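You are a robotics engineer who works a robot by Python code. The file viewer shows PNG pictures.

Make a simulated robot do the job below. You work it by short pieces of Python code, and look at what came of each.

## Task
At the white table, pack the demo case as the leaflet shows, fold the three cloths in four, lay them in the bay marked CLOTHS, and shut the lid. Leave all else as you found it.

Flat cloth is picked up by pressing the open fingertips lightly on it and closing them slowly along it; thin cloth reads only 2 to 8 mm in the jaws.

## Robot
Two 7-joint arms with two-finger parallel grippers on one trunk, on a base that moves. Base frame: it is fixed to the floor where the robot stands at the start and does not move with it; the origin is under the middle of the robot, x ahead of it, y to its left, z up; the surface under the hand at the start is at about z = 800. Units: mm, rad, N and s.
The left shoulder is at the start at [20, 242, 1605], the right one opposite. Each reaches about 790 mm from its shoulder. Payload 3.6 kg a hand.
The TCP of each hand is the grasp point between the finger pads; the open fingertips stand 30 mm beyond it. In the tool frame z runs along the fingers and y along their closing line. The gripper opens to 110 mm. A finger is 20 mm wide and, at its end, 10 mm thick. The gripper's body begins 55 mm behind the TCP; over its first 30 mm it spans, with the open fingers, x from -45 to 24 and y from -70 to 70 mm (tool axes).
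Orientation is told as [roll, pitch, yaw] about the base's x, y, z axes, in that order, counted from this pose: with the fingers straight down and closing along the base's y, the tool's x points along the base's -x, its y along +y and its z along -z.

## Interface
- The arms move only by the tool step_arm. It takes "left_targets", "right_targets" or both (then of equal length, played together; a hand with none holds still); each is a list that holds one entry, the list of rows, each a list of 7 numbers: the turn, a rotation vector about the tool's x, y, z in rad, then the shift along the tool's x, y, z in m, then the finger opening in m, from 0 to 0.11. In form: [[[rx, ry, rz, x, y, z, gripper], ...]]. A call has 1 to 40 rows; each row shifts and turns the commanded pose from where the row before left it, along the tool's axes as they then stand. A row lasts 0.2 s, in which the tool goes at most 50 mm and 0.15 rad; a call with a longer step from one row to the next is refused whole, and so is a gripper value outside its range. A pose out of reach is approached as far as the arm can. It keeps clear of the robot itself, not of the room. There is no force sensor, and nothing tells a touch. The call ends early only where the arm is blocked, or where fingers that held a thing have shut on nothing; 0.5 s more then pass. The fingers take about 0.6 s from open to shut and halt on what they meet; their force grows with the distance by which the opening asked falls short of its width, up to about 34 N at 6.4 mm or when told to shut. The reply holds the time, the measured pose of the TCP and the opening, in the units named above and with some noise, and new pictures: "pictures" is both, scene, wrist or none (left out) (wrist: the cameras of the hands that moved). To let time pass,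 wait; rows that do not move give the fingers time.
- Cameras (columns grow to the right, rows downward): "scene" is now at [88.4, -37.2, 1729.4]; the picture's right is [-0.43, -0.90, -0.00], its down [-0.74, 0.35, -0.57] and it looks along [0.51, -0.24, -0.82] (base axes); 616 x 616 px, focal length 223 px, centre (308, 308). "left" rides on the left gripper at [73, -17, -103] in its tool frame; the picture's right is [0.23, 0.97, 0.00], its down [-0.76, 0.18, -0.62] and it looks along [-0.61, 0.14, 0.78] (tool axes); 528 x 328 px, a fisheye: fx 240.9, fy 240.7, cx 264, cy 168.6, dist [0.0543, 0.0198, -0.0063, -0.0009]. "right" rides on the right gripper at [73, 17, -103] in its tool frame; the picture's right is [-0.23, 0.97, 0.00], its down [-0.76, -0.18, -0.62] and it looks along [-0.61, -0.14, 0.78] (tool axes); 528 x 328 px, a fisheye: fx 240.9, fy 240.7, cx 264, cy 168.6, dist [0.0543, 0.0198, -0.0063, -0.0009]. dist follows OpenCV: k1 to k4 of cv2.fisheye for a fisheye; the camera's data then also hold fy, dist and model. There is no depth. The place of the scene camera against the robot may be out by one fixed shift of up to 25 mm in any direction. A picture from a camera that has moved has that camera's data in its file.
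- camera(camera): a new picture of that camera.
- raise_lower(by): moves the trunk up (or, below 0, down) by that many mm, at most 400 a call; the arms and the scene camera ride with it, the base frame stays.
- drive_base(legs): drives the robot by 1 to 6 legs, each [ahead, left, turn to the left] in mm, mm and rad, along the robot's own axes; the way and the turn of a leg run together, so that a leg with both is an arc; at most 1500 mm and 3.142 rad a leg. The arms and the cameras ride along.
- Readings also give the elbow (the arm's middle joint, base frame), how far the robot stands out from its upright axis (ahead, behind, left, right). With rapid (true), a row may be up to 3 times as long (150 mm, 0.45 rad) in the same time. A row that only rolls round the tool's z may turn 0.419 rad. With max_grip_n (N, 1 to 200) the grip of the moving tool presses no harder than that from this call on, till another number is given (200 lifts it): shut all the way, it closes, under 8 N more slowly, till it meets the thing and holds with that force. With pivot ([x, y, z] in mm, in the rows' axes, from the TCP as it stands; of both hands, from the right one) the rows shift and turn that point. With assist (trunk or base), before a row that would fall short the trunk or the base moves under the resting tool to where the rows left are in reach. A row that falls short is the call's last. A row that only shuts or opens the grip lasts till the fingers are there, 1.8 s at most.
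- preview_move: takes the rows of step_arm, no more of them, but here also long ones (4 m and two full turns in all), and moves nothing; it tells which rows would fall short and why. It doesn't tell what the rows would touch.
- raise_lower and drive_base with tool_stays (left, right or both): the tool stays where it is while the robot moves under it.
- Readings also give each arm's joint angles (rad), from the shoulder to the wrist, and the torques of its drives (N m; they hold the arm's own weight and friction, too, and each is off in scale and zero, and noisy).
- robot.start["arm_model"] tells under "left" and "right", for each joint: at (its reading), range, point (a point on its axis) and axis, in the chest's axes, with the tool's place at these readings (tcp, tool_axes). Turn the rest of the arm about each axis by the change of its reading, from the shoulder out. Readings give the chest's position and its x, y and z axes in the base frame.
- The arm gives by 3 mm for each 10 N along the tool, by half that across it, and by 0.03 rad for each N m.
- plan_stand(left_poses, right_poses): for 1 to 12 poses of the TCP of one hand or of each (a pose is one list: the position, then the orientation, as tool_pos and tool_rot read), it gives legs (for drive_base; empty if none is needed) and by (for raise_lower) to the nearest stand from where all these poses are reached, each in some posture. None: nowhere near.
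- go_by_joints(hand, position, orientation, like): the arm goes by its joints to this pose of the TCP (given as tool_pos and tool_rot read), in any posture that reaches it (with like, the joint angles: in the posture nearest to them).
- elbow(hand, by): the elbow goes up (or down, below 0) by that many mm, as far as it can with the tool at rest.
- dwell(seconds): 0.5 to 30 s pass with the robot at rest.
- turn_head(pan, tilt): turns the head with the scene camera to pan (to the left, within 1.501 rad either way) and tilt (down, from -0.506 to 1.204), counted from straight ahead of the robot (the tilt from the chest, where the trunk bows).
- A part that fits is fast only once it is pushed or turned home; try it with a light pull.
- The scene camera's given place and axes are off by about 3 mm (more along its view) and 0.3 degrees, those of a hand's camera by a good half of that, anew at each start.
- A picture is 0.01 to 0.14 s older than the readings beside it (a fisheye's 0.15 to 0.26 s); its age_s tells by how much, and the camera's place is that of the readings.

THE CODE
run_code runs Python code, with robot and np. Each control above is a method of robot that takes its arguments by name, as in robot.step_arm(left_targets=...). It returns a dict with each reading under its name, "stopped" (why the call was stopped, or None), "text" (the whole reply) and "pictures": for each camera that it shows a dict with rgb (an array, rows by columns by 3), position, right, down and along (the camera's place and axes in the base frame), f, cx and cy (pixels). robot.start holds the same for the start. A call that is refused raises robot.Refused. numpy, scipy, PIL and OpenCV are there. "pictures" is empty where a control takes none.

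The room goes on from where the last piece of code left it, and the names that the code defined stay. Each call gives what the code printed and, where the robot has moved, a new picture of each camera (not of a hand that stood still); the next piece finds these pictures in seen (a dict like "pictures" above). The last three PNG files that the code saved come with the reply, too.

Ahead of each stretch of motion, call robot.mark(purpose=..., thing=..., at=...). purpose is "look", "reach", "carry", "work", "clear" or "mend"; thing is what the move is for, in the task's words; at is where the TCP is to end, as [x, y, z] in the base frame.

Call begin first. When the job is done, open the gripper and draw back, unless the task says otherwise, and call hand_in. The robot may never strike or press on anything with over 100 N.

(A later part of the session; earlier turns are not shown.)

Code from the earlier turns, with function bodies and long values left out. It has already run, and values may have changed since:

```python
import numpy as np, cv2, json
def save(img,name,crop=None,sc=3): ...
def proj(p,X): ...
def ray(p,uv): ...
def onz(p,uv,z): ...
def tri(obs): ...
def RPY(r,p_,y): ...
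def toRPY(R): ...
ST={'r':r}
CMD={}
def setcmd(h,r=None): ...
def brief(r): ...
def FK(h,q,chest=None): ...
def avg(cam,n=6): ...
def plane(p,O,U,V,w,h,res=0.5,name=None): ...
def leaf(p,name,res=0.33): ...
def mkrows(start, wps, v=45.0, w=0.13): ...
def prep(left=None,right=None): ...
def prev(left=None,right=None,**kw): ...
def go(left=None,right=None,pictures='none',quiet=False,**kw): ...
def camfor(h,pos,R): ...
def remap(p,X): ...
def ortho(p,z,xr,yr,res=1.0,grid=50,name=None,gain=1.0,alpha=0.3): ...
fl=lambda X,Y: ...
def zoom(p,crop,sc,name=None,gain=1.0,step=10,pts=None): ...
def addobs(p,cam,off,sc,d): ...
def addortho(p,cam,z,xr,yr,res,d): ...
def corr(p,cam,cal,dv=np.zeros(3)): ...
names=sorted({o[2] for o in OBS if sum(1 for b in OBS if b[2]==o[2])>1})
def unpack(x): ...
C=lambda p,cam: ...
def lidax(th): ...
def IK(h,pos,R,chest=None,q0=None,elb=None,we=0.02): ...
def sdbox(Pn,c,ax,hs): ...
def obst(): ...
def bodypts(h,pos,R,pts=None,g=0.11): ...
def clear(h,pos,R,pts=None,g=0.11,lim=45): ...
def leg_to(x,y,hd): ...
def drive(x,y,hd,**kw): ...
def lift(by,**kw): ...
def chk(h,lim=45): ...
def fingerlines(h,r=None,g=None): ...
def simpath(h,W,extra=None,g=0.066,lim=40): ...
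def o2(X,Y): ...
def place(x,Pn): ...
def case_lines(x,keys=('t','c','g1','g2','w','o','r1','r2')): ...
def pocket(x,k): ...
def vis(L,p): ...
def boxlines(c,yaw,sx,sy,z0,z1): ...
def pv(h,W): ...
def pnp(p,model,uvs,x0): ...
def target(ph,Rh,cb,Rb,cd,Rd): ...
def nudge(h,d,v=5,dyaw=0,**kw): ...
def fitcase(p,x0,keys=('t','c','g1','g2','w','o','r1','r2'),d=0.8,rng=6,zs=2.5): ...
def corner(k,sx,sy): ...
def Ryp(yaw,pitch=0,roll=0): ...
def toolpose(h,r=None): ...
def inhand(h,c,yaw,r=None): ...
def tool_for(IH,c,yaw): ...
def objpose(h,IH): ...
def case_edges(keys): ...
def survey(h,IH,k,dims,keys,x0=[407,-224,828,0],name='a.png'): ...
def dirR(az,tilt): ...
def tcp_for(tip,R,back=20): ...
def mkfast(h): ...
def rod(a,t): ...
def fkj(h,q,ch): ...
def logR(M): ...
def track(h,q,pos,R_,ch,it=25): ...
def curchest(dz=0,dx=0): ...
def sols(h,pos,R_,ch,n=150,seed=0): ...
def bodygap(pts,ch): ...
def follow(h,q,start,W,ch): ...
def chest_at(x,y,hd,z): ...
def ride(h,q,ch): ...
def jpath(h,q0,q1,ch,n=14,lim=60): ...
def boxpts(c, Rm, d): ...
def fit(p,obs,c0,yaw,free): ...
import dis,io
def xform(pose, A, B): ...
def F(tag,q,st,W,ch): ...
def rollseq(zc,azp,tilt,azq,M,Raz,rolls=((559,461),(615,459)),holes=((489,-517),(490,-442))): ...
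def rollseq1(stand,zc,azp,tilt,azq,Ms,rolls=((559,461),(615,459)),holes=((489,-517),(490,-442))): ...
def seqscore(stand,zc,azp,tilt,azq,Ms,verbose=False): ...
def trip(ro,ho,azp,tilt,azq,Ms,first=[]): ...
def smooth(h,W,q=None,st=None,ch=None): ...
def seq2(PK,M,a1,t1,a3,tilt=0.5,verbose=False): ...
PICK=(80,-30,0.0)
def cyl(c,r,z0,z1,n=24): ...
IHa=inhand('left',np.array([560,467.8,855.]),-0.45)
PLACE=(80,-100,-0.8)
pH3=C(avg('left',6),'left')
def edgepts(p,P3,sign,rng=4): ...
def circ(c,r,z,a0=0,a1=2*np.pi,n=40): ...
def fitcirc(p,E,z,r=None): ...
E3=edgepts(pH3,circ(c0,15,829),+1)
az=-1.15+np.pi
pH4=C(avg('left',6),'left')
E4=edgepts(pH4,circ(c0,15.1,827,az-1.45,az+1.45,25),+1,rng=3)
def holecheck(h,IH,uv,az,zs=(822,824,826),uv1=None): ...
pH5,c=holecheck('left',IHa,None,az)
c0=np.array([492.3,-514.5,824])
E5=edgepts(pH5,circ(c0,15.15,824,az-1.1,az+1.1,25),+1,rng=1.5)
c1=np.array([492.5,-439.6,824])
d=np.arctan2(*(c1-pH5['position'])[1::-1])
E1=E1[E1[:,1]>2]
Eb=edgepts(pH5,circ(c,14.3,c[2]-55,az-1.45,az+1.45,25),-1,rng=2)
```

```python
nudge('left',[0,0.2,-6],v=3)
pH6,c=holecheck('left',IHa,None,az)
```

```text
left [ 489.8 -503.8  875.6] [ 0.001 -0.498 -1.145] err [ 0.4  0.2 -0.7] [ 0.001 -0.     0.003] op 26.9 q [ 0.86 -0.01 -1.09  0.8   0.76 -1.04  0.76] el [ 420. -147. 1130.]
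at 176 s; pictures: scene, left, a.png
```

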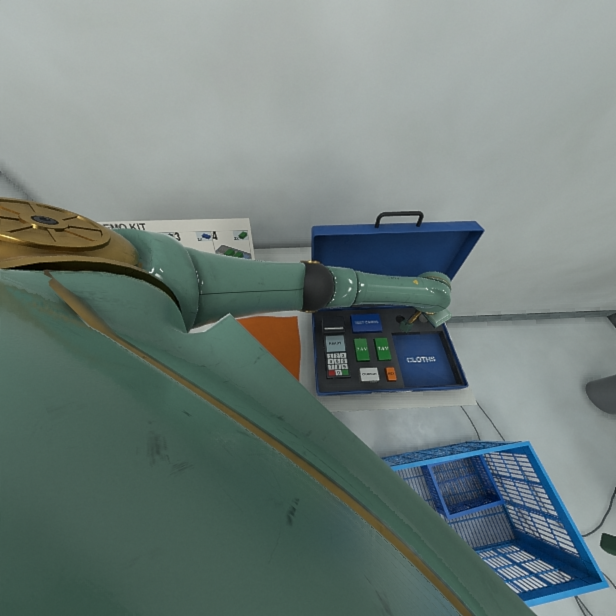

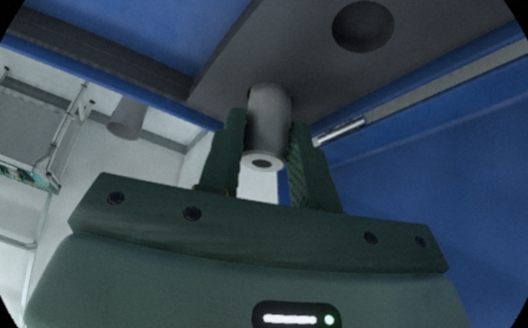

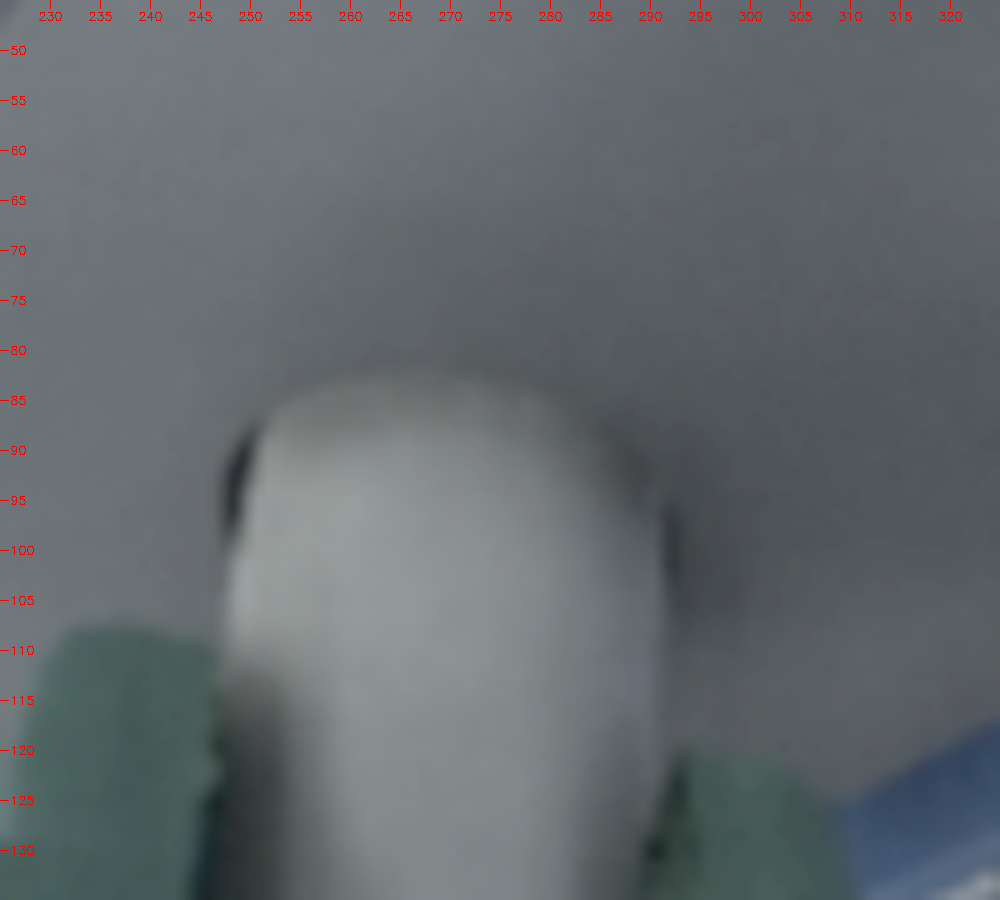

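```python
nudge('left',[-0.3,0,-9],v=4.5)
pH7,c=holecheck('left',IHa,None,az)
zoom(pH7,(310,0,420,80),10,'b.png',gain=2.2,step=5)
```

```text
left [ 488.9 -504.3  872.8] [ 0.002 -0.506 -1.147] err [-0.2 -0.3  5.5] [-0.006 -0.004  0.002] op 26.9 q [ 0.86 -0.02 -1.09  0.78  0.75 -1.01  0.75] el [ 417. -148. 1130.]
at 177 s; pictures: scene, a.png, b.png
```

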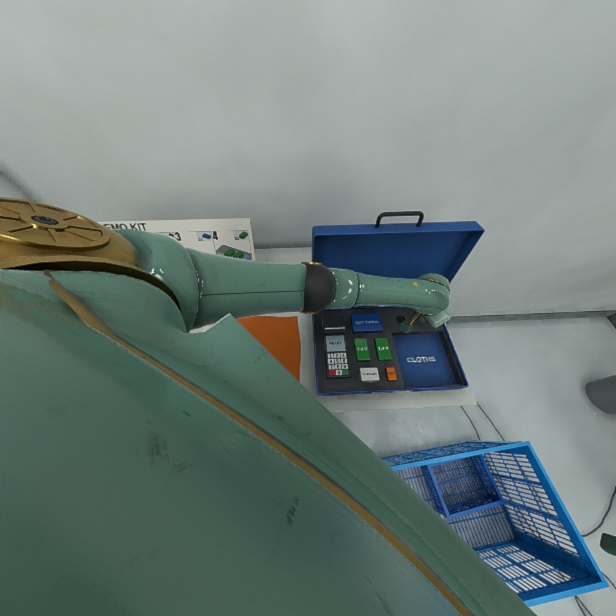

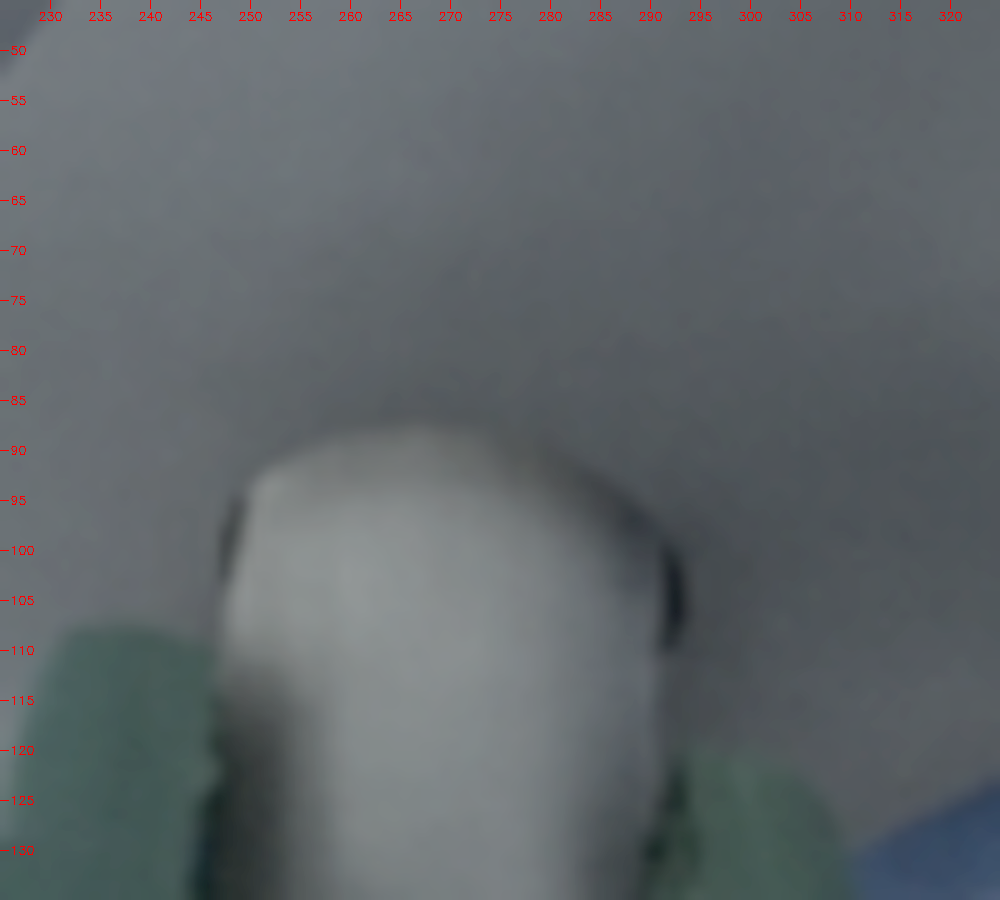

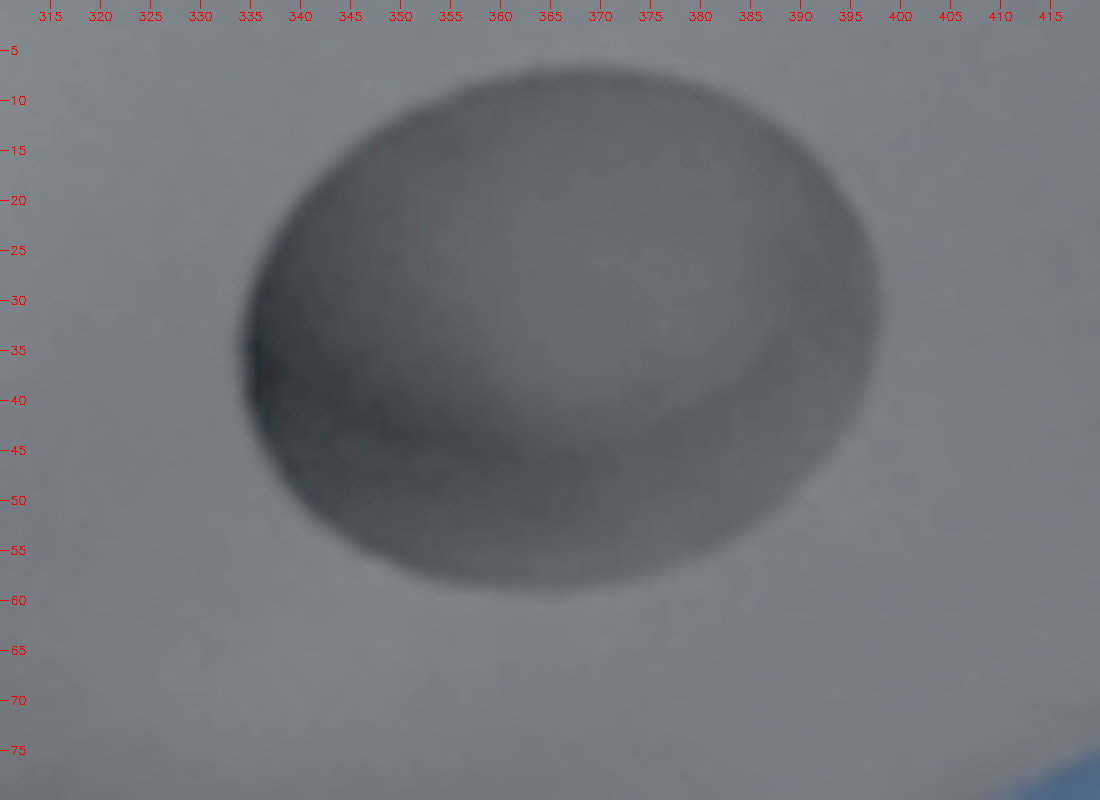

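```python
c1=onz(pH7,(366,33),826); d=np.arctan2(*(c1-pH7['position'])[1::-1])
E1=edgepts(pH7,circ(c1,15.15,826,0,2*np.pi,40),+1,rng=4)
for z in (824,826,828): print(z,fitcirc(pH7,E1,z))
x,_=fitcirc(pH7,E1,826)
for z in (818,815,812,806): print(z,np.linalg.norm(onz(pH7,(366,45),z)[:2]-x[:2]))
robot.mark(purpose='clear',thing='paper roll',at=[478,-480,945])
CMD['left'][0]=CMD['left'][0]
go(left=[dict(p=CMD['left'][0]+[0,0,5],R=CMD['left'][1],n=1),dict(g=0.044,n=1),dict(n=1)])
pH8,c=holecheck('left',IHa,None,az)
```

```text
824 (array([ 494.64933956, -440.73965903,   15.70532138]), np.float64(0.049598988521171214))
826 (array([ 493.30614955, -440.1018691 ,   15.40140668]), np.float64(0.04864453852516411))
828 (array([ 491.96296142, -439.46408029,   15.09749365]), np.float64(0.04768986974825577))
818 12.669264174629024
815 15.076900413989376
812 17.486153681986565
806 22.307415336006713
left [ 488.9 -504.6  871.9] [ 0.007 -0.497 -1.149] err [-0.2 -0.6 -0.4] [ 0.004 -0.005  0.002] op 43.7 q [ 0.86 -0.03 -1.09  0.78  0.75 -1.02  0.76] el [ 417. -149. 1130.]
at 178 s; pictures: scene, left, a.png
```

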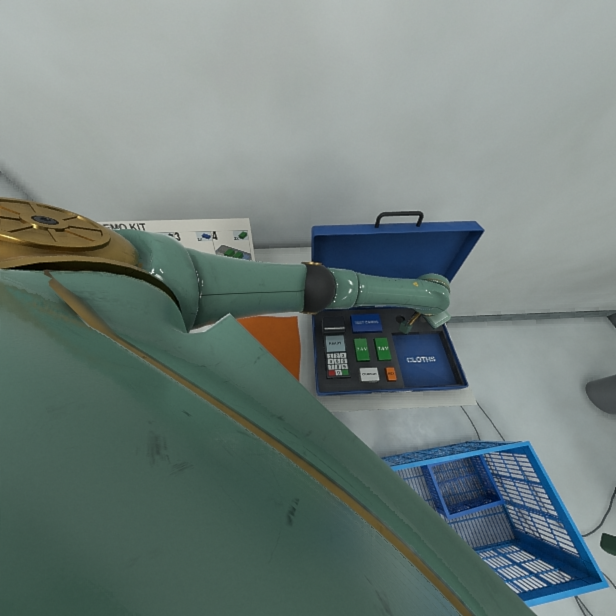

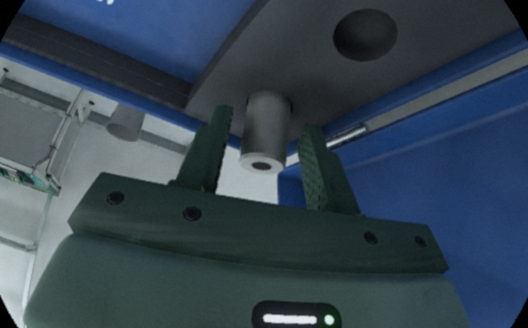

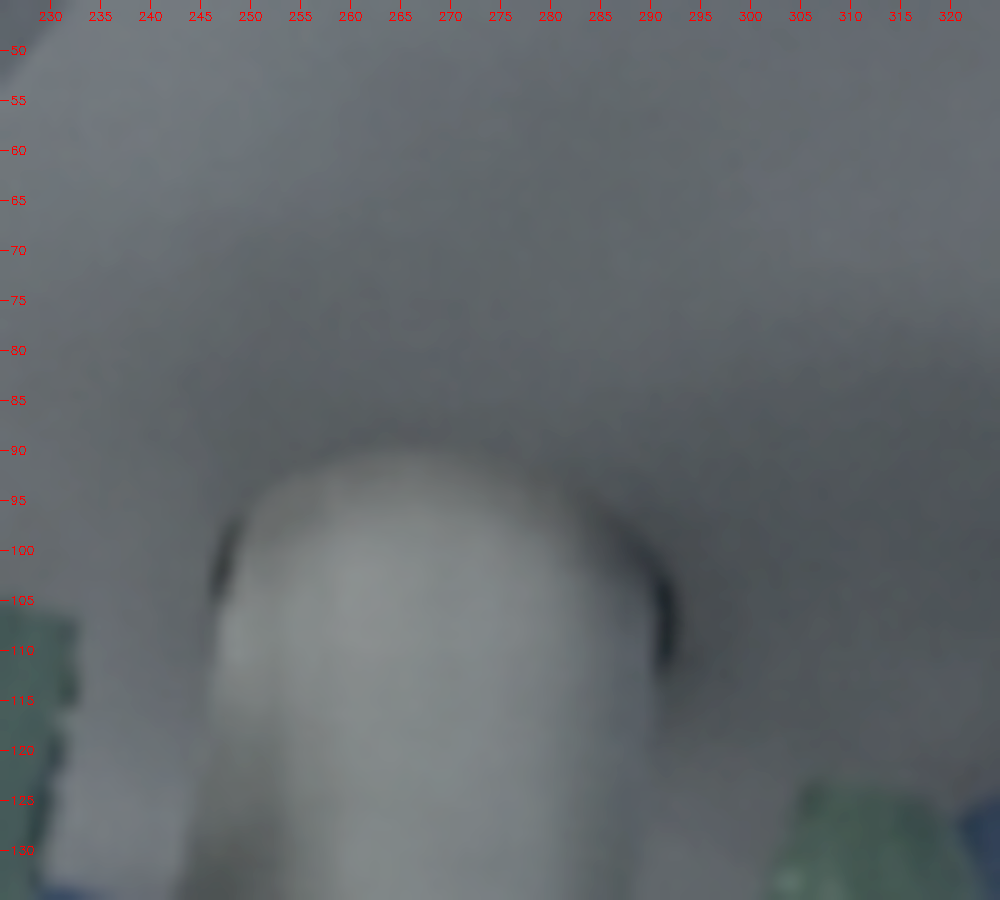

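```python
p0,R0=CMD['left'][0],CMD['left'][1]
W=[dict(p=p0-R0[:,2]*30+[0,0,15],R=R0,v=22),dict(p=[470,-420,950],R=dirR(-1.1,0.5),v=45),dict(p=[458,-226,950],R=dirR(-1.06,0.5),v=48)]
print(pv('left',W),smooth('left',W))
go(left=W)
robot.mark(purpose='reach',thing='paper roll',at=[611,472,857])
drive(*PICK)
RgB=dirR(-0.45,0.5); gB=tcp_for(np.array([620,467.7,839.5]),RgB)
W=[dict(p=[490,390,945],R=dirR(-0.4,0.5),v=48),dict(p=[545,480,925],R=RgB,v=45),dict(p=gB-RgB[:,2]*45,R=RgB,v=30)]
print(pv('left',W+[dict(p=gB,R=RgB)]),smooth('left',W+[dict(p=gB,R=RgB)])); simpath('left',W,g=0.044,lim=60)
```

```text
(17, 'every row is in reach') (np.float64(0.17), np.float64(0.41), 0.1, np.float64(6.8), array([ 0.54,  1.12, -1.27,  2.11,  0.65, -0.48, -0.15]), 58)
left [ 457.4 -226.4  949.4] [ 0.572 -0.632 -2.519] err [-0.6 -0.4 -0.6] [-0.242 -0.467 -1.121] op 43.7 q [ 0.56  1.13 -1.3   2.11  0.62 -0.48 -0.11] el [ 529.  171. 1198.]
leg [-24.4   66.06   0.8 ] base [77.0, -33.8, 0.011] [400.0, 330.0, 580.0, 620.0] chest [97.8, -31.7, 1334.0]
left [434.5 154.5 950.1] [ 0.571 -0.632 -1.71 ] op 43.7 q [ 0.56  1.13 -1.3   2.11  0.62 -0.48 -0.11] el [ 197.  481. 1198.]
right [ 368.  -419.  1068.2] [0.007 0.004 0.002] op 109.9 q [ 0.46  1.62 -0.73  2.3   1.86 -1.55  1.19] el [ 144. -585. 1339.]
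stopped: None t 184.4
(16, 'every row is in reach') (np.float64(1.26), np.float64(0.0), 90.8, np.float64(13.1), array([ 1.06,  0.72, -2.11,  0.33, -0.16,  1.4 , -0.12]), 149)
[441. 181. 950.] 0.0 [ 1.5  1.  -2.3  1.8 -0.4  0.5 -0.2] [ 299.  461. 1293.] []
[447. 207. 949.] 0.0 [ 1.5  1.  -2.3  1.7 -0.4  0.5 -0.2] [ 285.  471. 1293.] []
[453. 233. 948.] 0.0 [ 1.5  1.1 -2.3  1.7 -0.3  0.6 -0.2] [ 272.  479. 1293.] []
[459. 259. 948.] 0.0 [ 1.5  1.1 -2.3  1.7 -0.3  0.6 -0.2] [ 261.  485. 1294.] []
[465. 285. 947.] 0.0 [ 1.5  1.2 -2.3  1.6 -0.2  0.6 -0.1] [ 253.  489. 1295.] []
[472. 312. 947.] 0.0 [ 1.5  1.2 -2.4  1.6 -0.2  0.7 -0.1] [ 246.  493. 1296.] []
[478. 338. 946.] 0.0 [ 1.5  1.2 -2.4  1.5 -0.2  0.7 -0. ] [ 241.  495. 1297.] []
[484. 364. 946.] 0.0 [ 1.5  1.2 -2.4  1.4 -0.2  0.7  0.1] [ 238.  497. 1298.] []
[490. 390. 945.] 0.0 [ 1.5  1.2 -2.4  1.4 -0.1  0.8  0.1] [ 237.  497. 1298.] []
[508. 420. 938.] 0.0 [ 1.4  1.1 -2.4  1.2 -0.1  0.9  0.1] [ 257.  486. 1285.] [(60, 'fing', 'leaf')]
[527. 450. 932.] 0.0 [ 1.3  1.  -2.3  0.9 -0.1  1.2 -0. ] [ 279.  467. 1261.] [(41, 'fing', 'leaf')]
[545. 480. 925.] 1.6 [ 1.1  0.8 -2.3  0.2 -0.1  1.6 -0.2] [ 304.  415. 1189.] [(37, 'fing', 'leaf'), (48, 'wrist', 'lwall'), (56, 'fore', 'lwall')]
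[563. 490. 911.] 18.7 [ 1.   0.8 -2.3  0.2 -0.1  1.5 -0.1] [ 306.  411. 1186.] [(31, 'fing', 'leaf'), (38, 'wrist', 'lwall'), (54, 'cam', 'lwall')]
[580. 500. 897.] 36.1 [ 1.   0.7 -2.3  0.2 -0.1  1.5 -0.1] [ 308.  408. 1184.] [(28, 'wrist', 'lwall'), (39, 'fing', 'leaf'), (44, 'cam', 'lwall')]
[598. 510. 883.] 53.6 [ 1.   0.7 -2.3  0.2 -0.1  1.4 -0. ] [ 309.  404. 1182.] [(18, 'wrist', 'lwall'), (34, 'cam', 'lwall'), (43, 'fing', 'table')]
at 184 s; pictures: scene, right, left
```

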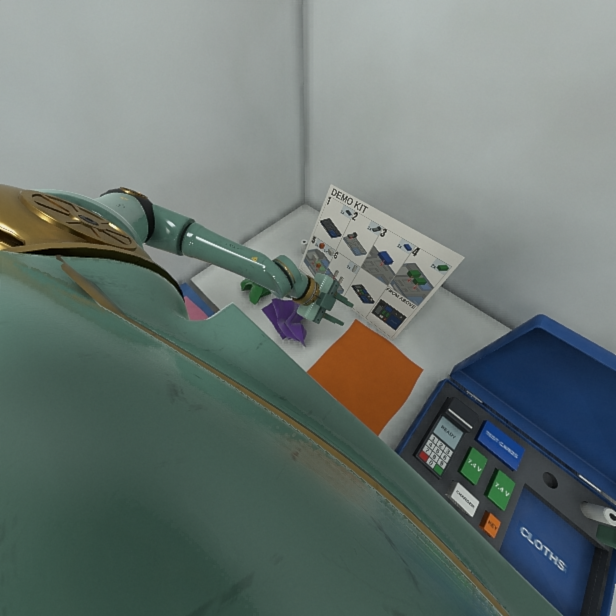

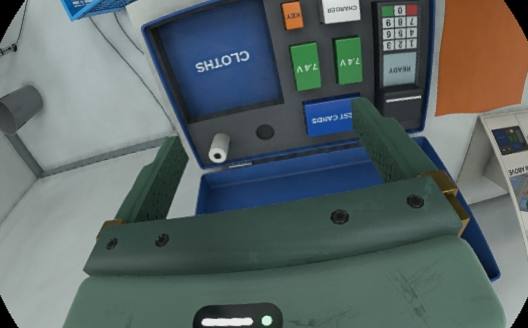

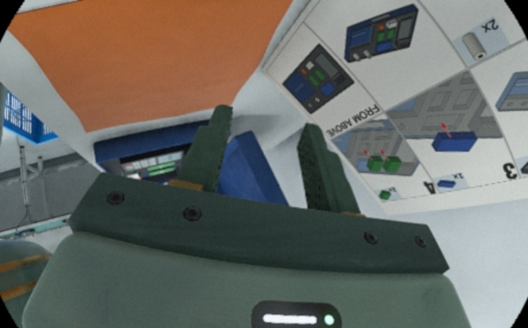

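```python
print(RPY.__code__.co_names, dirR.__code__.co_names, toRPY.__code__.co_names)
R0bad=R0.copy()
R0=np.diag([-1.,1,-1])
print(dirR(-0.45,0.7).round(2),toRPY(dirR(-0.45,0.7)))
setcmd('left'); setcmd('right'); print(CMD['left'],toRPY(CMD['left'][1]))
Rbad=RPY([0.572,-0.632,-2.519]) if RPY.__code__.co_argcount==1 else RPY(0.572,-0.632,-2.519)
print(Rbad[:,2])
for y in (-420,-320,-226): print(y,clear('left',np.array([464.,y,950]),Rbad,g=0.044,lim=60))
# which globals do my helpers rely on?
import types
G=set()
for k,v in list(globals().items()):
    if isinstance(v,types.FunctionType) and v.__globals__ is globals():
        def names(co):
            s=set(co.co_names)
            for c_ in co.co_consts:
                if isinstance(c_,types.CodeType): s|=names(c_)
            return s
        G|={n for n in names(v.__code__) if n in globals() and not callable(globals()[n]) and not isinstance(globals()[n],types.ModuleType)}
print(sorted(G))
```

```text
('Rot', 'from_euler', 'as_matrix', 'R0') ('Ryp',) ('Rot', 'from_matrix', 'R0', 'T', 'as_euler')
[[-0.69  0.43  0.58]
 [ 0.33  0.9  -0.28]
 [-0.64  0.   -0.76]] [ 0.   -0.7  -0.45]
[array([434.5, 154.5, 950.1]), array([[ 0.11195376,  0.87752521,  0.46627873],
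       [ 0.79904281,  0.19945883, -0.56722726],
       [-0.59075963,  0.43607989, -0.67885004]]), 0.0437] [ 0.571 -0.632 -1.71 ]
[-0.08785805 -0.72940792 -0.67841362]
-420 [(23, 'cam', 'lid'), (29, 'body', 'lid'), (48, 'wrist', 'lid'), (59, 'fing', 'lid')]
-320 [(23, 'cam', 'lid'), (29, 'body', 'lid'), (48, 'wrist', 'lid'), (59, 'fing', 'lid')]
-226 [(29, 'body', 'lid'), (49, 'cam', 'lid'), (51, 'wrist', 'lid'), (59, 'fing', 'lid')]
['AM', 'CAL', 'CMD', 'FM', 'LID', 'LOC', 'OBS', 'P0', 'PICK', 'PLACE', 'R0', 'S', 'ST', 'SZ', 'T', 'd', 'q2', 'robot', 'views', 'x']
at 184 s; pictures: none, as the robot has not moved
```

```python
for k,v in list(globals().items()):
    if isinstance(v,types.FunctionType) and v.__globals__ is globals():
        def lg(co):
            s={i.argval for i in dis.get_instructions(co) if i.opname=='LOAD_GLOBAL'}
            for c_ in co.co_consts:
                if isinstance(c_,types.CodeType): s|=lg(c_)
            return s
        u=lg(v.__code__)&{'S','T','d','q2','x','views','P0'}
        if u: print(k,u)
RgB=dirR(-0.45,0.5); gB=tcp_for(np.array([620,467.7,839.5]),RgB)
W=[dict(p=[480,390,945],R=dirR(-0.45,0.5),v=48,w=0.14),dict(p=[545,480,925],R=RgB,v=45),dict(p=gB-RgB[:,2]*45,R=RgB,v=30)]
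print(pv('left',W+[dict(p=gB,R=RgB)]),smooth('left',W+[dict(p=gB,R=RgB)])); simpath('left',W,g=0.044,lim=60)
```

```text
camfor {'P0', 'S'}
unpack {'views'}
o2 {'q2'}
fit {'d'}
(14, 'every row is in reach') (np.float64(0.42), np.float64(0.4), 0.1, np.float64(6.5), array([ 0.86,  0.7 , -1.06,  0.44,  2.11, -0.91, -0.91]), 165)
[440. 184. 949.] 0.0 [ 0.5  1.2 -1.3  2.1  0.7 -0.5 -0. ] [ 188.  489. 1209.] []
[446. 213. 949.] 0.0 [ 0.5  1.2 -1.2  2.1  0.7 -0.5  0. ] [ 182.  496. 1222.] []
[452. 243. 948.] 0.0 [ 0.5  1.3 -1.2  2.1  0.8 -0.5  0.1] [ 176.  501. 1233.] []
[457. 272. 948.] 0.0 [ 0.6  1.3 -1.2  2.   0.9 -0.5  0.2] [ 173.  505. 1244.] []
[463. 302. 947.] 0.0 [ 0.6  1.3 -1.2  2.   1.  -0.5  0.2] [ 170.  508. 1253.] []
[469. 331. 946.] 0.0 [ 0.6  1.4 -1.2  1.9  1.1 -0.5  0.2] [ 169.  511. 1261.] []
[474. 361. 946.] 0.0 [ 0.6  1.4 -1.2  1.9  1.3 -0.6  0.2] [ 168.  512. 1266.] []
[480. 390. 945.] 0.0 [ 0.7  1.4 -1.2  1.8  1.4 -0.6  0.2] [ 169.  512. 1268.] []
[502. 420. 938.] 0.0 [ 0.7  1.3 -1.2  1.6  1.6 -0.6 -0.1] [ 179.  508. 1258.] []
[523. 450. 932.] 0.0 [ 0.7  1.3 -1.2  1.4  1.8 -0.7 -0.3] [ 192.  501. 1245.] [(55, 'fing', 'leaf')]
[545. 480. 925.] 0.0 [ 0.7  1.2 -1.1  1.2  1.9 -0.8 -0.5] [ 209.  490. 1228.] [(47, 'fing', 'leaf')]
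[568. 481. 911.] 0.0 [ 0.7  1.1 -1.1  1.1  2.  -0.8 -0.5] [ 233.  473. 1209.] [(22, 'fing', 'leaf')]
[592. 481. 897.] 0.0 [ 0.8  0.9 -1.1  0.9  2.  -0.9 -0.6] [ 261.  449. 1193.] [(8, 'fing', 'leaf'), (46, 'body', 'leaf')]
at 184 s; pictures: scene
```

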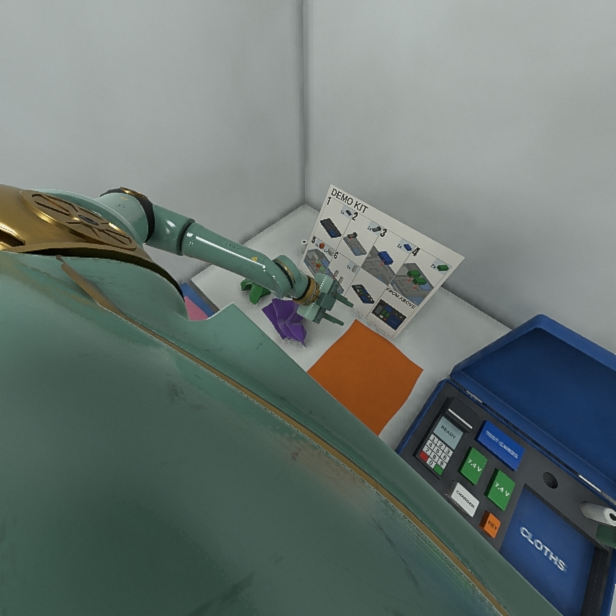

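```python
W=[dict(p=[480,390,945],R=dirR(-0.45,0.5),v=48,w=0.14),dict(p=[545,475,925],R=RgB,v=45),dict(p=gB-RgB[:,2]*55,R=RgB,v=30)]
go(left=W)
pB1=C(avg('left',6),'left')
zoom(pB1,(180,20,360,200),5,'a.png',gain=1.2,step=10)
ortho(pB1,854,(540,680),(400,520),res=0.2,grid=10,name='b.png')
```

```text
left [588.  483.3 904.9] [-0.005 -0.499 -0.45 ] err [ 0.4 -0.  -0.4] [-0.004  0.003 -0.002] op 43.7 q [ 0.79  0.98 -1.08  0.91  2.   -0.88 -0.61] el [ 254.  458. 1199.]
at 187 s; pictures: scene, left, a.png, b.png
```

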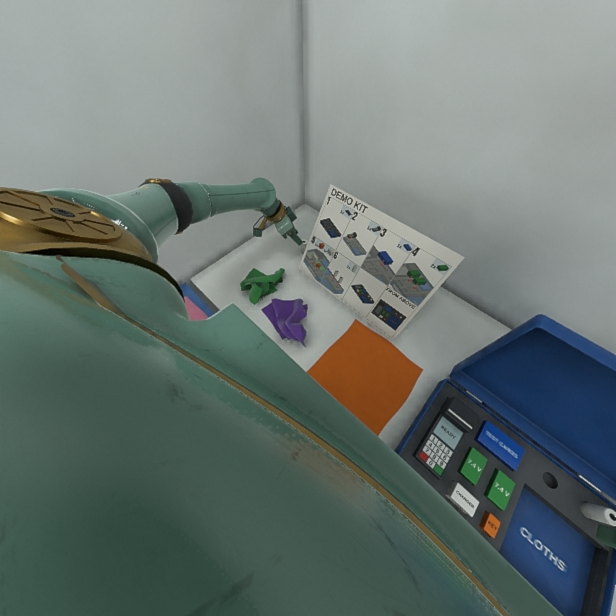

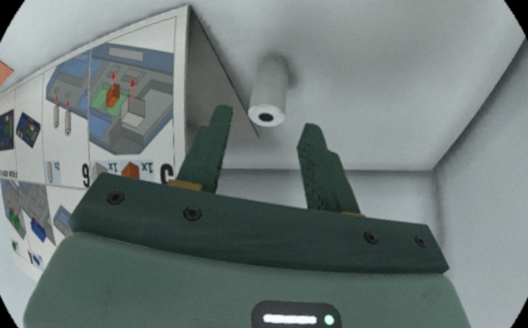

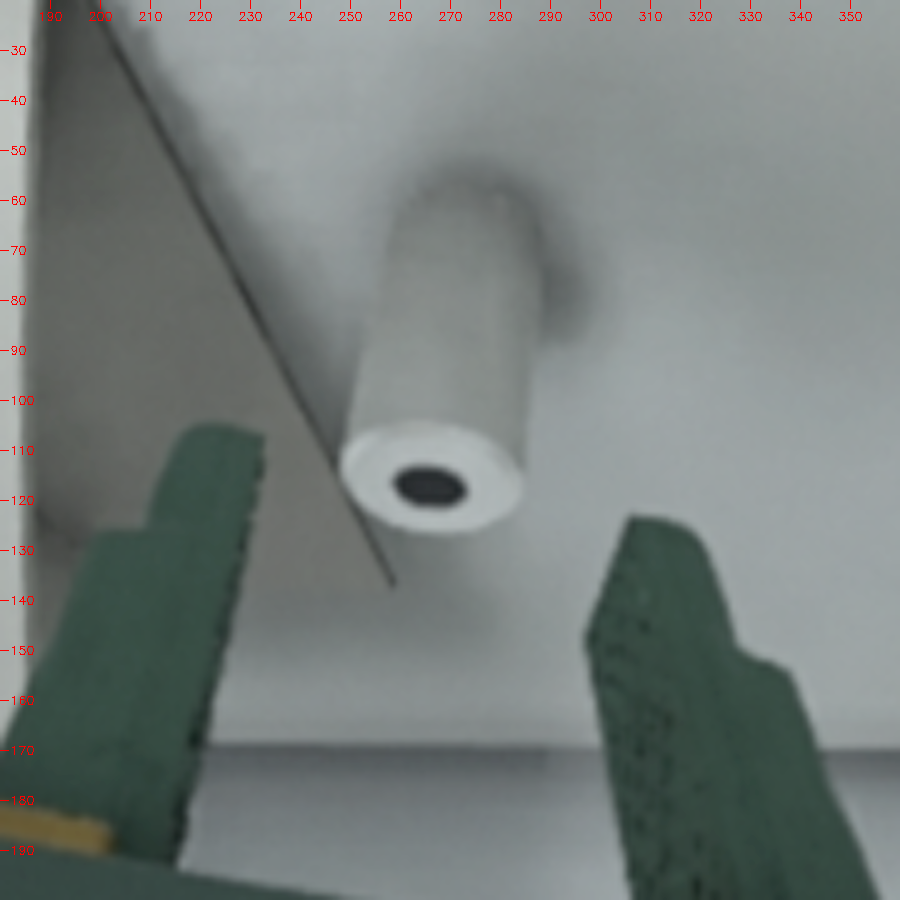

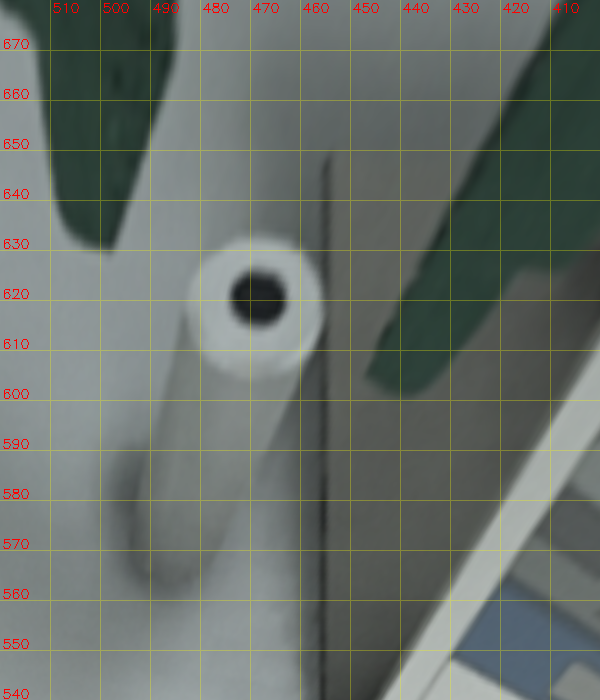

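```python
print([onz(pB1,(273,54),z).round(1) for z in (797,800)], onz(pB1,(190,5),800))
gB=tcp_for(np.array([619.5,468.5,839.5]),RgB)
go(left=[dict(p=gB-RgB[:,2]*22,R=RgB,v=18,g=0.039)])
pB2=C(avg('left',6),'left')
zoom(pB2,(200,40,350,200),6,'a.png',gain=1.2,step=10)
```

```text
[array([606.3, 471.4, 797. ]), array([603.9, 472.3, 800. ])] [545.00319391 424.07113468 800.        ]
left [601.9 478.  875.7] [-0.003 -0.499 -0.45 ] err [ 0.5  0.7 -0.7] [-0.002  0.002 -0.001] op 40.7 q [ 0.81  0.83 -1.03  0.68  2.03 -0.9  -0.75] el [ 281.  427. 1178.]
at 188 s; pictures: scene, left, a.png
```

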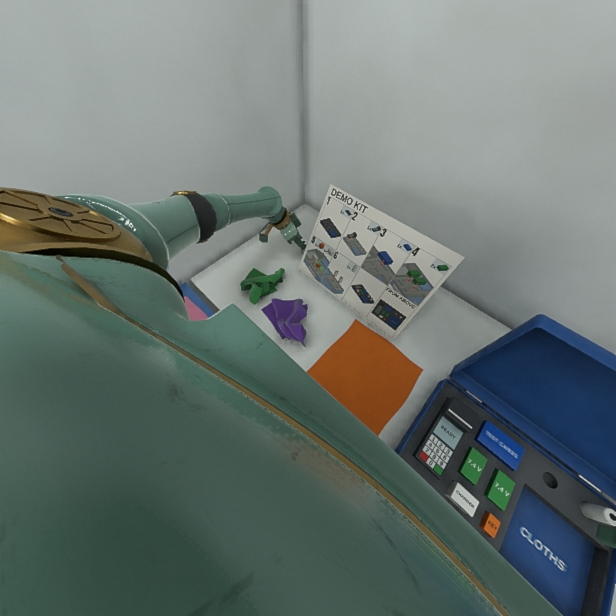

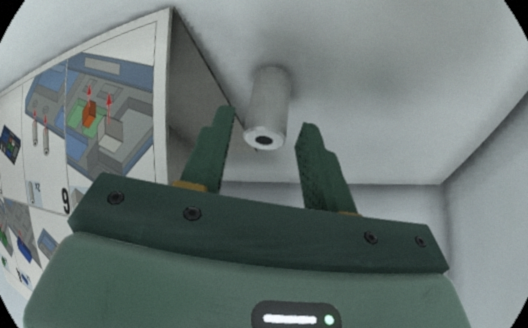

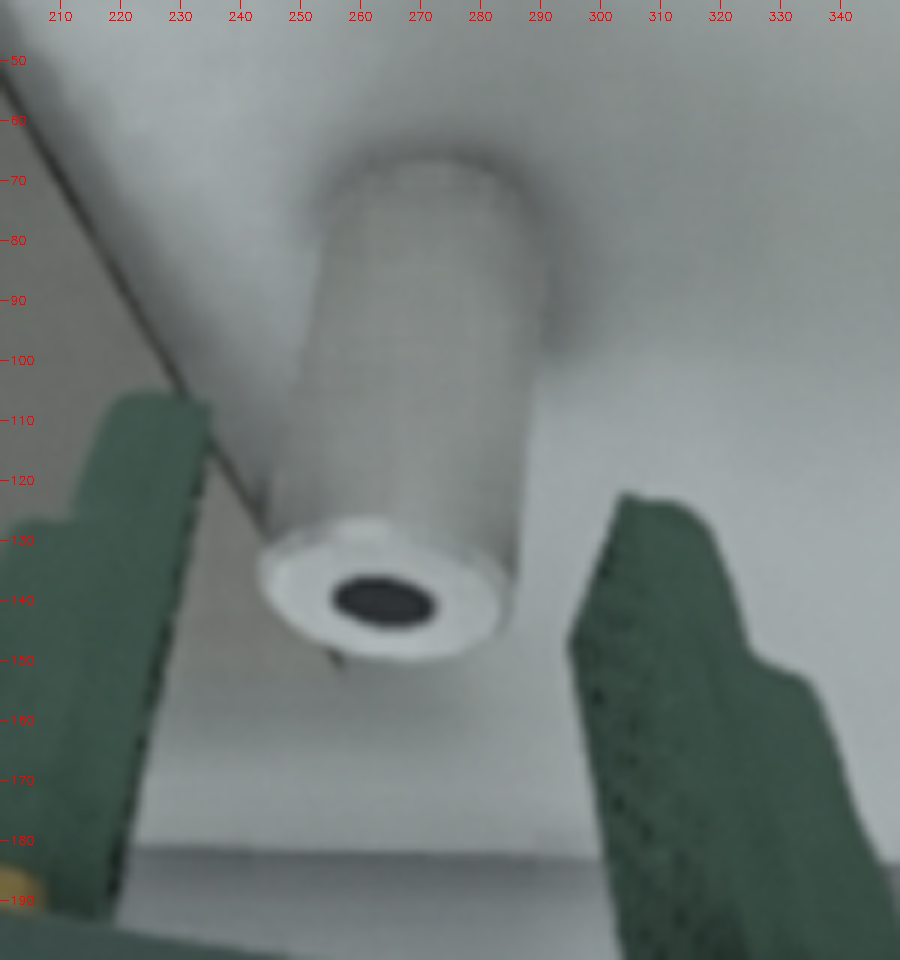

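```python
X,_=tri([(pB1,(266,117.3)),(pB2,(264,140.4))]); print(X,_, onz(pB2,(264,140.4),854.5), onz(pB2,(271,65),799))
cB=onz(pB2,(264,140.4),854.5)
gB=tcp_for(np.array([cB[0]-0.5,cB[1],839.5]),RgB); print(gB)
go(left=[dict(p=gB,R=RgB,v=12)])
pB3=C(avg('left',6),'left')
go(left=[dict(g=0.0,n=1)],max_grip_n=16)
pB4=C(avg('left',6),'left'); rB4=ST['r']
zoom(pB4,(200,50,350,210),6,'b.png',gain=1.2,step=10)
```

```text
[623.6 467.5 851.3] [np.float64(0.3), np.float64(0.3)] [618.44800209 469.52776966 854.5       ] [605.25372477 471.45293486 799.        ]
[609.31405535 473.69844137 857.05165124]
left [610.3 474.  857. ] [-0.003 -0.503 -0.45 ] err [ 1.   0.3 -0.1] [-0.004 -0.002 -0.001] op 40.7 q [ 0.85  0.7  -0.98  0.43  2.06 -0.93 -0.91] el [ 307.  395. 1168.]
left [609.4 474.  856.9] [-0.003 -0.499 -0.45 ] err [ 0.1  0.3 -0.2] [-0.002  0.002 -0.001] op 26.7 q [ 0.84  0.71 -0.99  0.45  2.05 -0.93 -0.89] el [ 305.  397. 1168.]
at 191 s; pictures: scene, left, b.png
```

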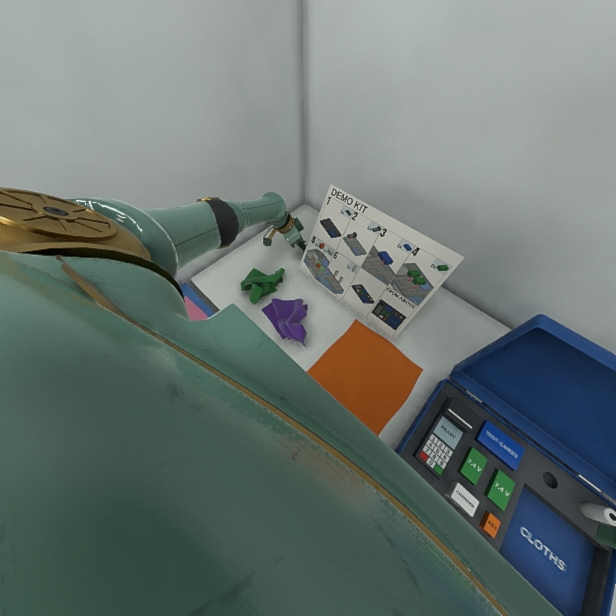

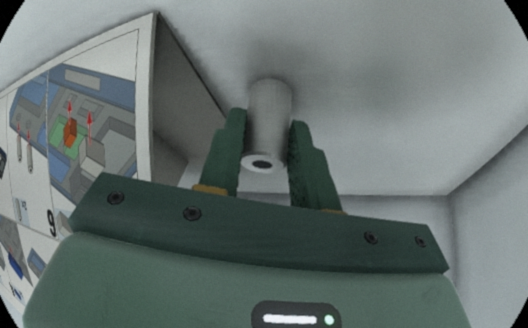

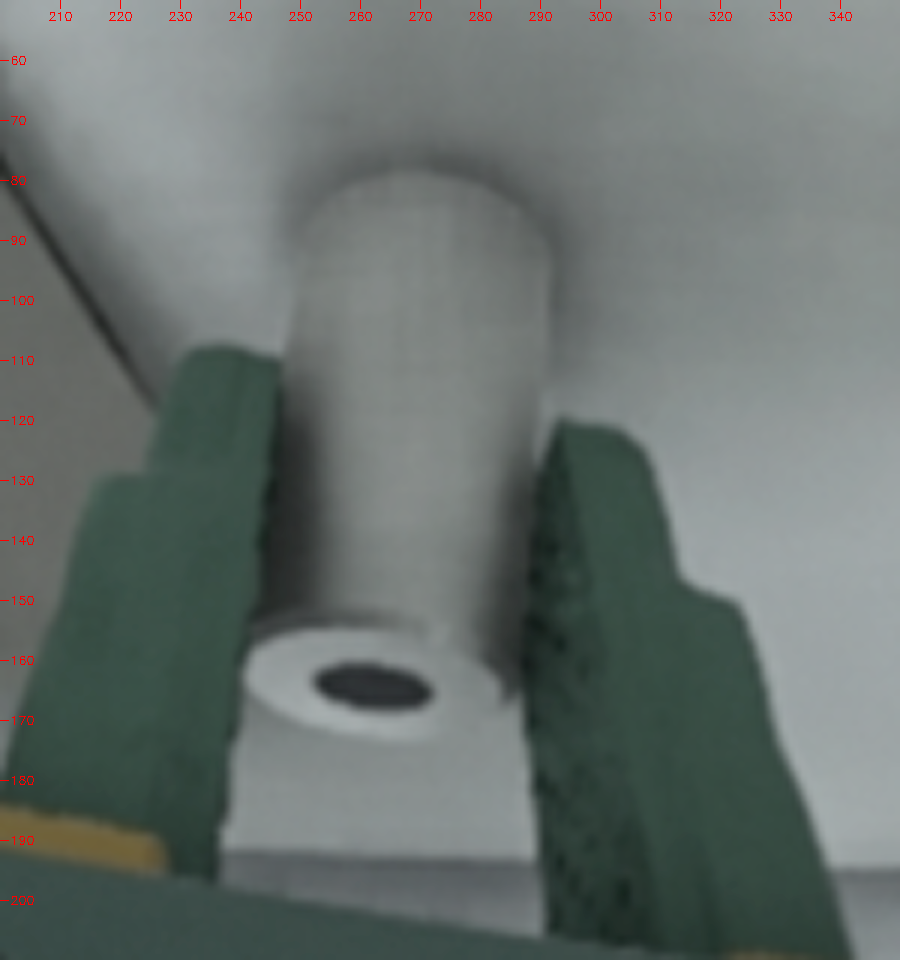

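```python
robot.mark(purpose='carry',thing='paper roll',at=[488,-429,872])
W=[dict(p=gB+[-12,8,28],R=RgB,v=18),dict(p=[545,482,935],R=RgB,v=35),dict(p=[490,400,948],R=RgB,v=45),dict(p=[432,155,950],R=dirR(-0.25,0.5),v=48)]
print(pv('left',W),smooth('left',W))
go(left=W)
drive(*PLACE)
pH2=C(avg('left',6),'left')
```

```text
(14, 'every row is in reach') (np.float64(0.34), np.float64(0.28), 0.3, np.float64(8.3), array([ 0.55,  0.9 , -1.21,  2.23,  0.77, -1.5 ,  1.48]), 96)
left [431.4 154.7 950.6] [ 0.002 -0.499 -0.25 ] err [-0.6 -0.3  0.6] [0.002 0.001 0.001] op 26.9 q [ 0.56  0.9  -1.23  2.24  0.77 -1.49  1.49] el [ 227.  440. 1152.]
leg [ 29.   -61.64  -0.81] base [80.5, -98.5, -0.815] [380.0, 280.0, 540.0, 620.0] chest [94.6, -112.0, 1334.1]
left [ 458.5 -230.3  949.8] [ 0.001 -0.497 -1.073] op 26.9 q [ 0.57  0.9  -1.23  2.23  0.77 -1.49  1.48] el [ 528.  114. 1152.]
right [  -5.9 -573.4 1068.1] [ 0.009  0.003 -0.82 ] op 109.9 q [ 0.46  1.62 -0.73  2.3   1.86 -1.55  1.19] el [-280. -522. 1340.]
stopped: None t 196.2
at 196 s; pictures: scene, right, left
```

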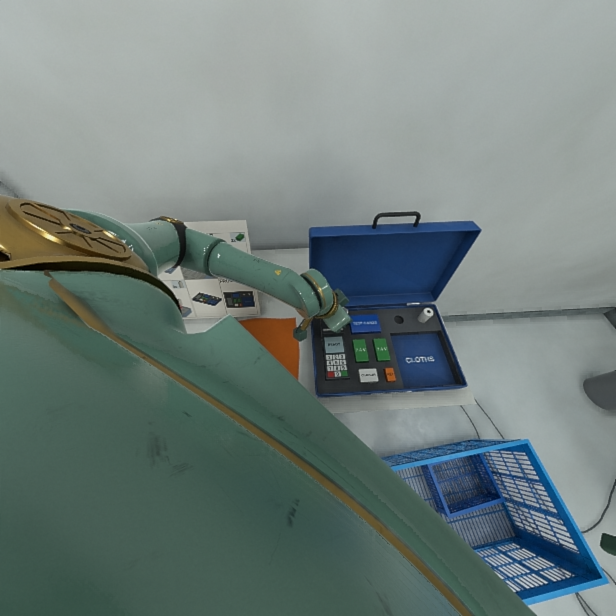

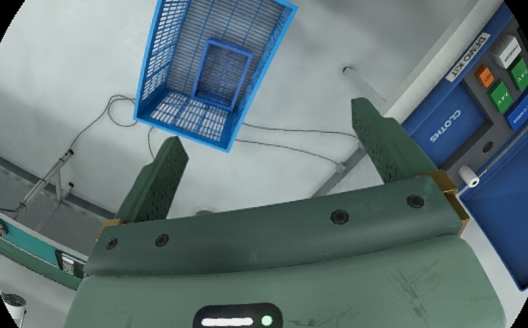

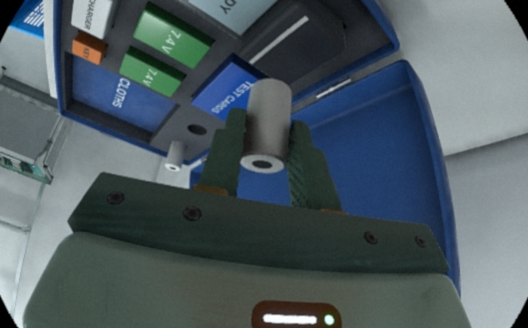

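```python
print(onz(pH2,(197,128.5),827))
tp=tool_for(IHa,np.array([493,-441,915.]),-1.15)
W=[dict(p=[tp[0][0]-5,-385,938],R=tp[1],v=45),dict(p=tp[0],R=tp[1],v=28)]
print(pv('left',W))
go(left=W)
def holefit(p,c0,arc=np.pi,rng=5,rfit=15.15):
    d=np.arctan2(*(p['position']-c0)[1::-1])
    E=edgepts(p,circ(c0,15.15,c0[2],d-arc,d+arc,36),+1,rng=rng)
    x,_=fitcirc(p,E,c0[2])
    E=edgepts(p,circ(x,x[2],c0[2],d-arc,d+arc,36),+1,rng=1.5)
    for z in (822,824,826,828,830): print(z,*[np.round(v,2) for v in fitcirc(p,E,z)])
    return E
def rollfit(p,IH):
    c,e=objpose('left',IH); d=np.arctan2(*(p['position']-c)[1::-1])
    Eb=edgepts(p,circ(c,14.3,c[2]-55,d-1.4,d+1.4,25),-1,rng=2.5)
    for dz in (-55,-52,-50): print('roll',round(c[2]+dz,1),*[np.round(v,2) for v in fitcirc(p,Eb,c[2]+dz)])
pH3=C(avg('left',6),'left')
zoom(pH3,(200,20,350,190),6,'a.png',gain=1.6,step=10)
rollfit(pH3,IHa)
```

```text
[ 482.33432528 -439.05128204  827.        ]
(6, 'every row is in reach')
left [ 488.3 -428.7  917.4] [-0.002 -0.503 -1.147] err [-0.2  0.9  0.1] [-0.004 -0.     0.   ] op 26.9 q [ 0.83  0.35 -1.22  1.45  0.87 -1.3   1.11] el [ 494.  -61. 1125.]
roll 860.1 [ 492.94 -442.17   14.37] 0.06
roll 863.1 [ 491.14 -439.24   13.99] 0.06
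roll 865.1 [ 489.94 -437.29   13.73] 0.06
at 198 s; pictures: scene, left, a.png
```

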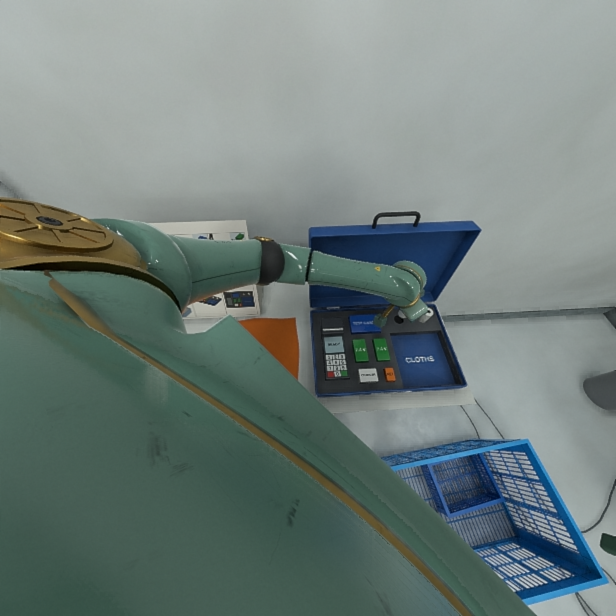

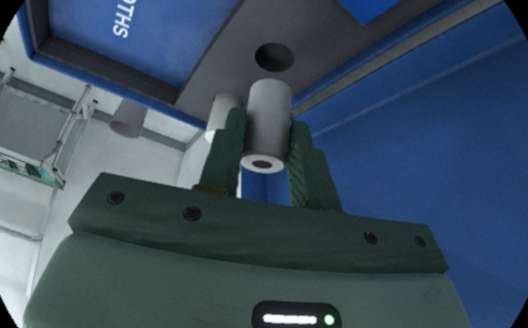

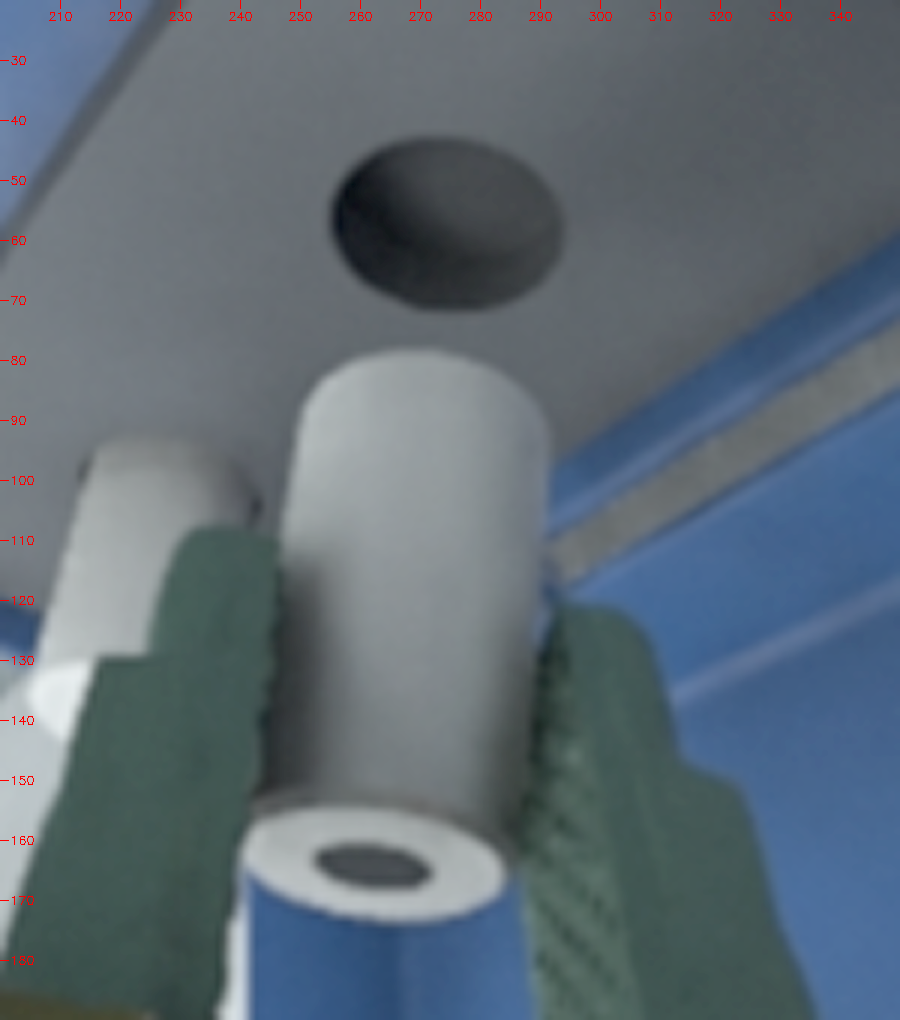

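```python
E3=holefit(pH3,onz(pH3,(274.5,57.5),827))
```

```text
822 [ 492.59 -443.48   15.39] 0.09
824 [ 491.7  -442.01   15.19] 0.09
826 [ 490.81 -440.53   14.98] 0.09
828 [ 489.92 -439.05   14.78] 0.09
830 [ 489.02 -437.58   14.57] 0.09
at 198 s; pictures: none, as the robot has not moved
```

```python
nudge('left',[-0.5,-1.2,-33],v=14)
pH4,c=holecheck('left',IHa,None,az)
rollfit(pH4,IHa)
E4=holefit(pH4,np.array([490.5,-440,825]),arc=1.1,rng=3)
zoom(pH5,(225,45,325,135),10,'b.png',gain=1.7,step=5)
```

```text
left [ 487.9 -429.9  884.6] [-0.002 -0.504 -1.147] err [-0.1  0.9  0.3] [-0.005 -0.     0.   ] op 26.9 q [ 0.81  0.32 -1.26  1.34  0.81 -1.18  1.07] el [ 484.  -66. 1119.]
roll 827.4 [ 492.32 -443.33   14.43] 0.06
roll 830.4 [ 490.52 -440.4    14.05] 0.06
roll 832.4 [ 489.32 -438.45   13.79] 0.05
822 [ 493.72 -443.88   15.66] 0.04
824 [ 492.55 -442.01   15.39] 0.04
826 [ 491.38 -440.14   15.13] 0.04
828 [ 490.22 -438.26   14.86] 0.04
830 [ 489.05 -436.39   14.6 ] 0.04
at 199 s; pictures: scene, left, a.png, b.png
```

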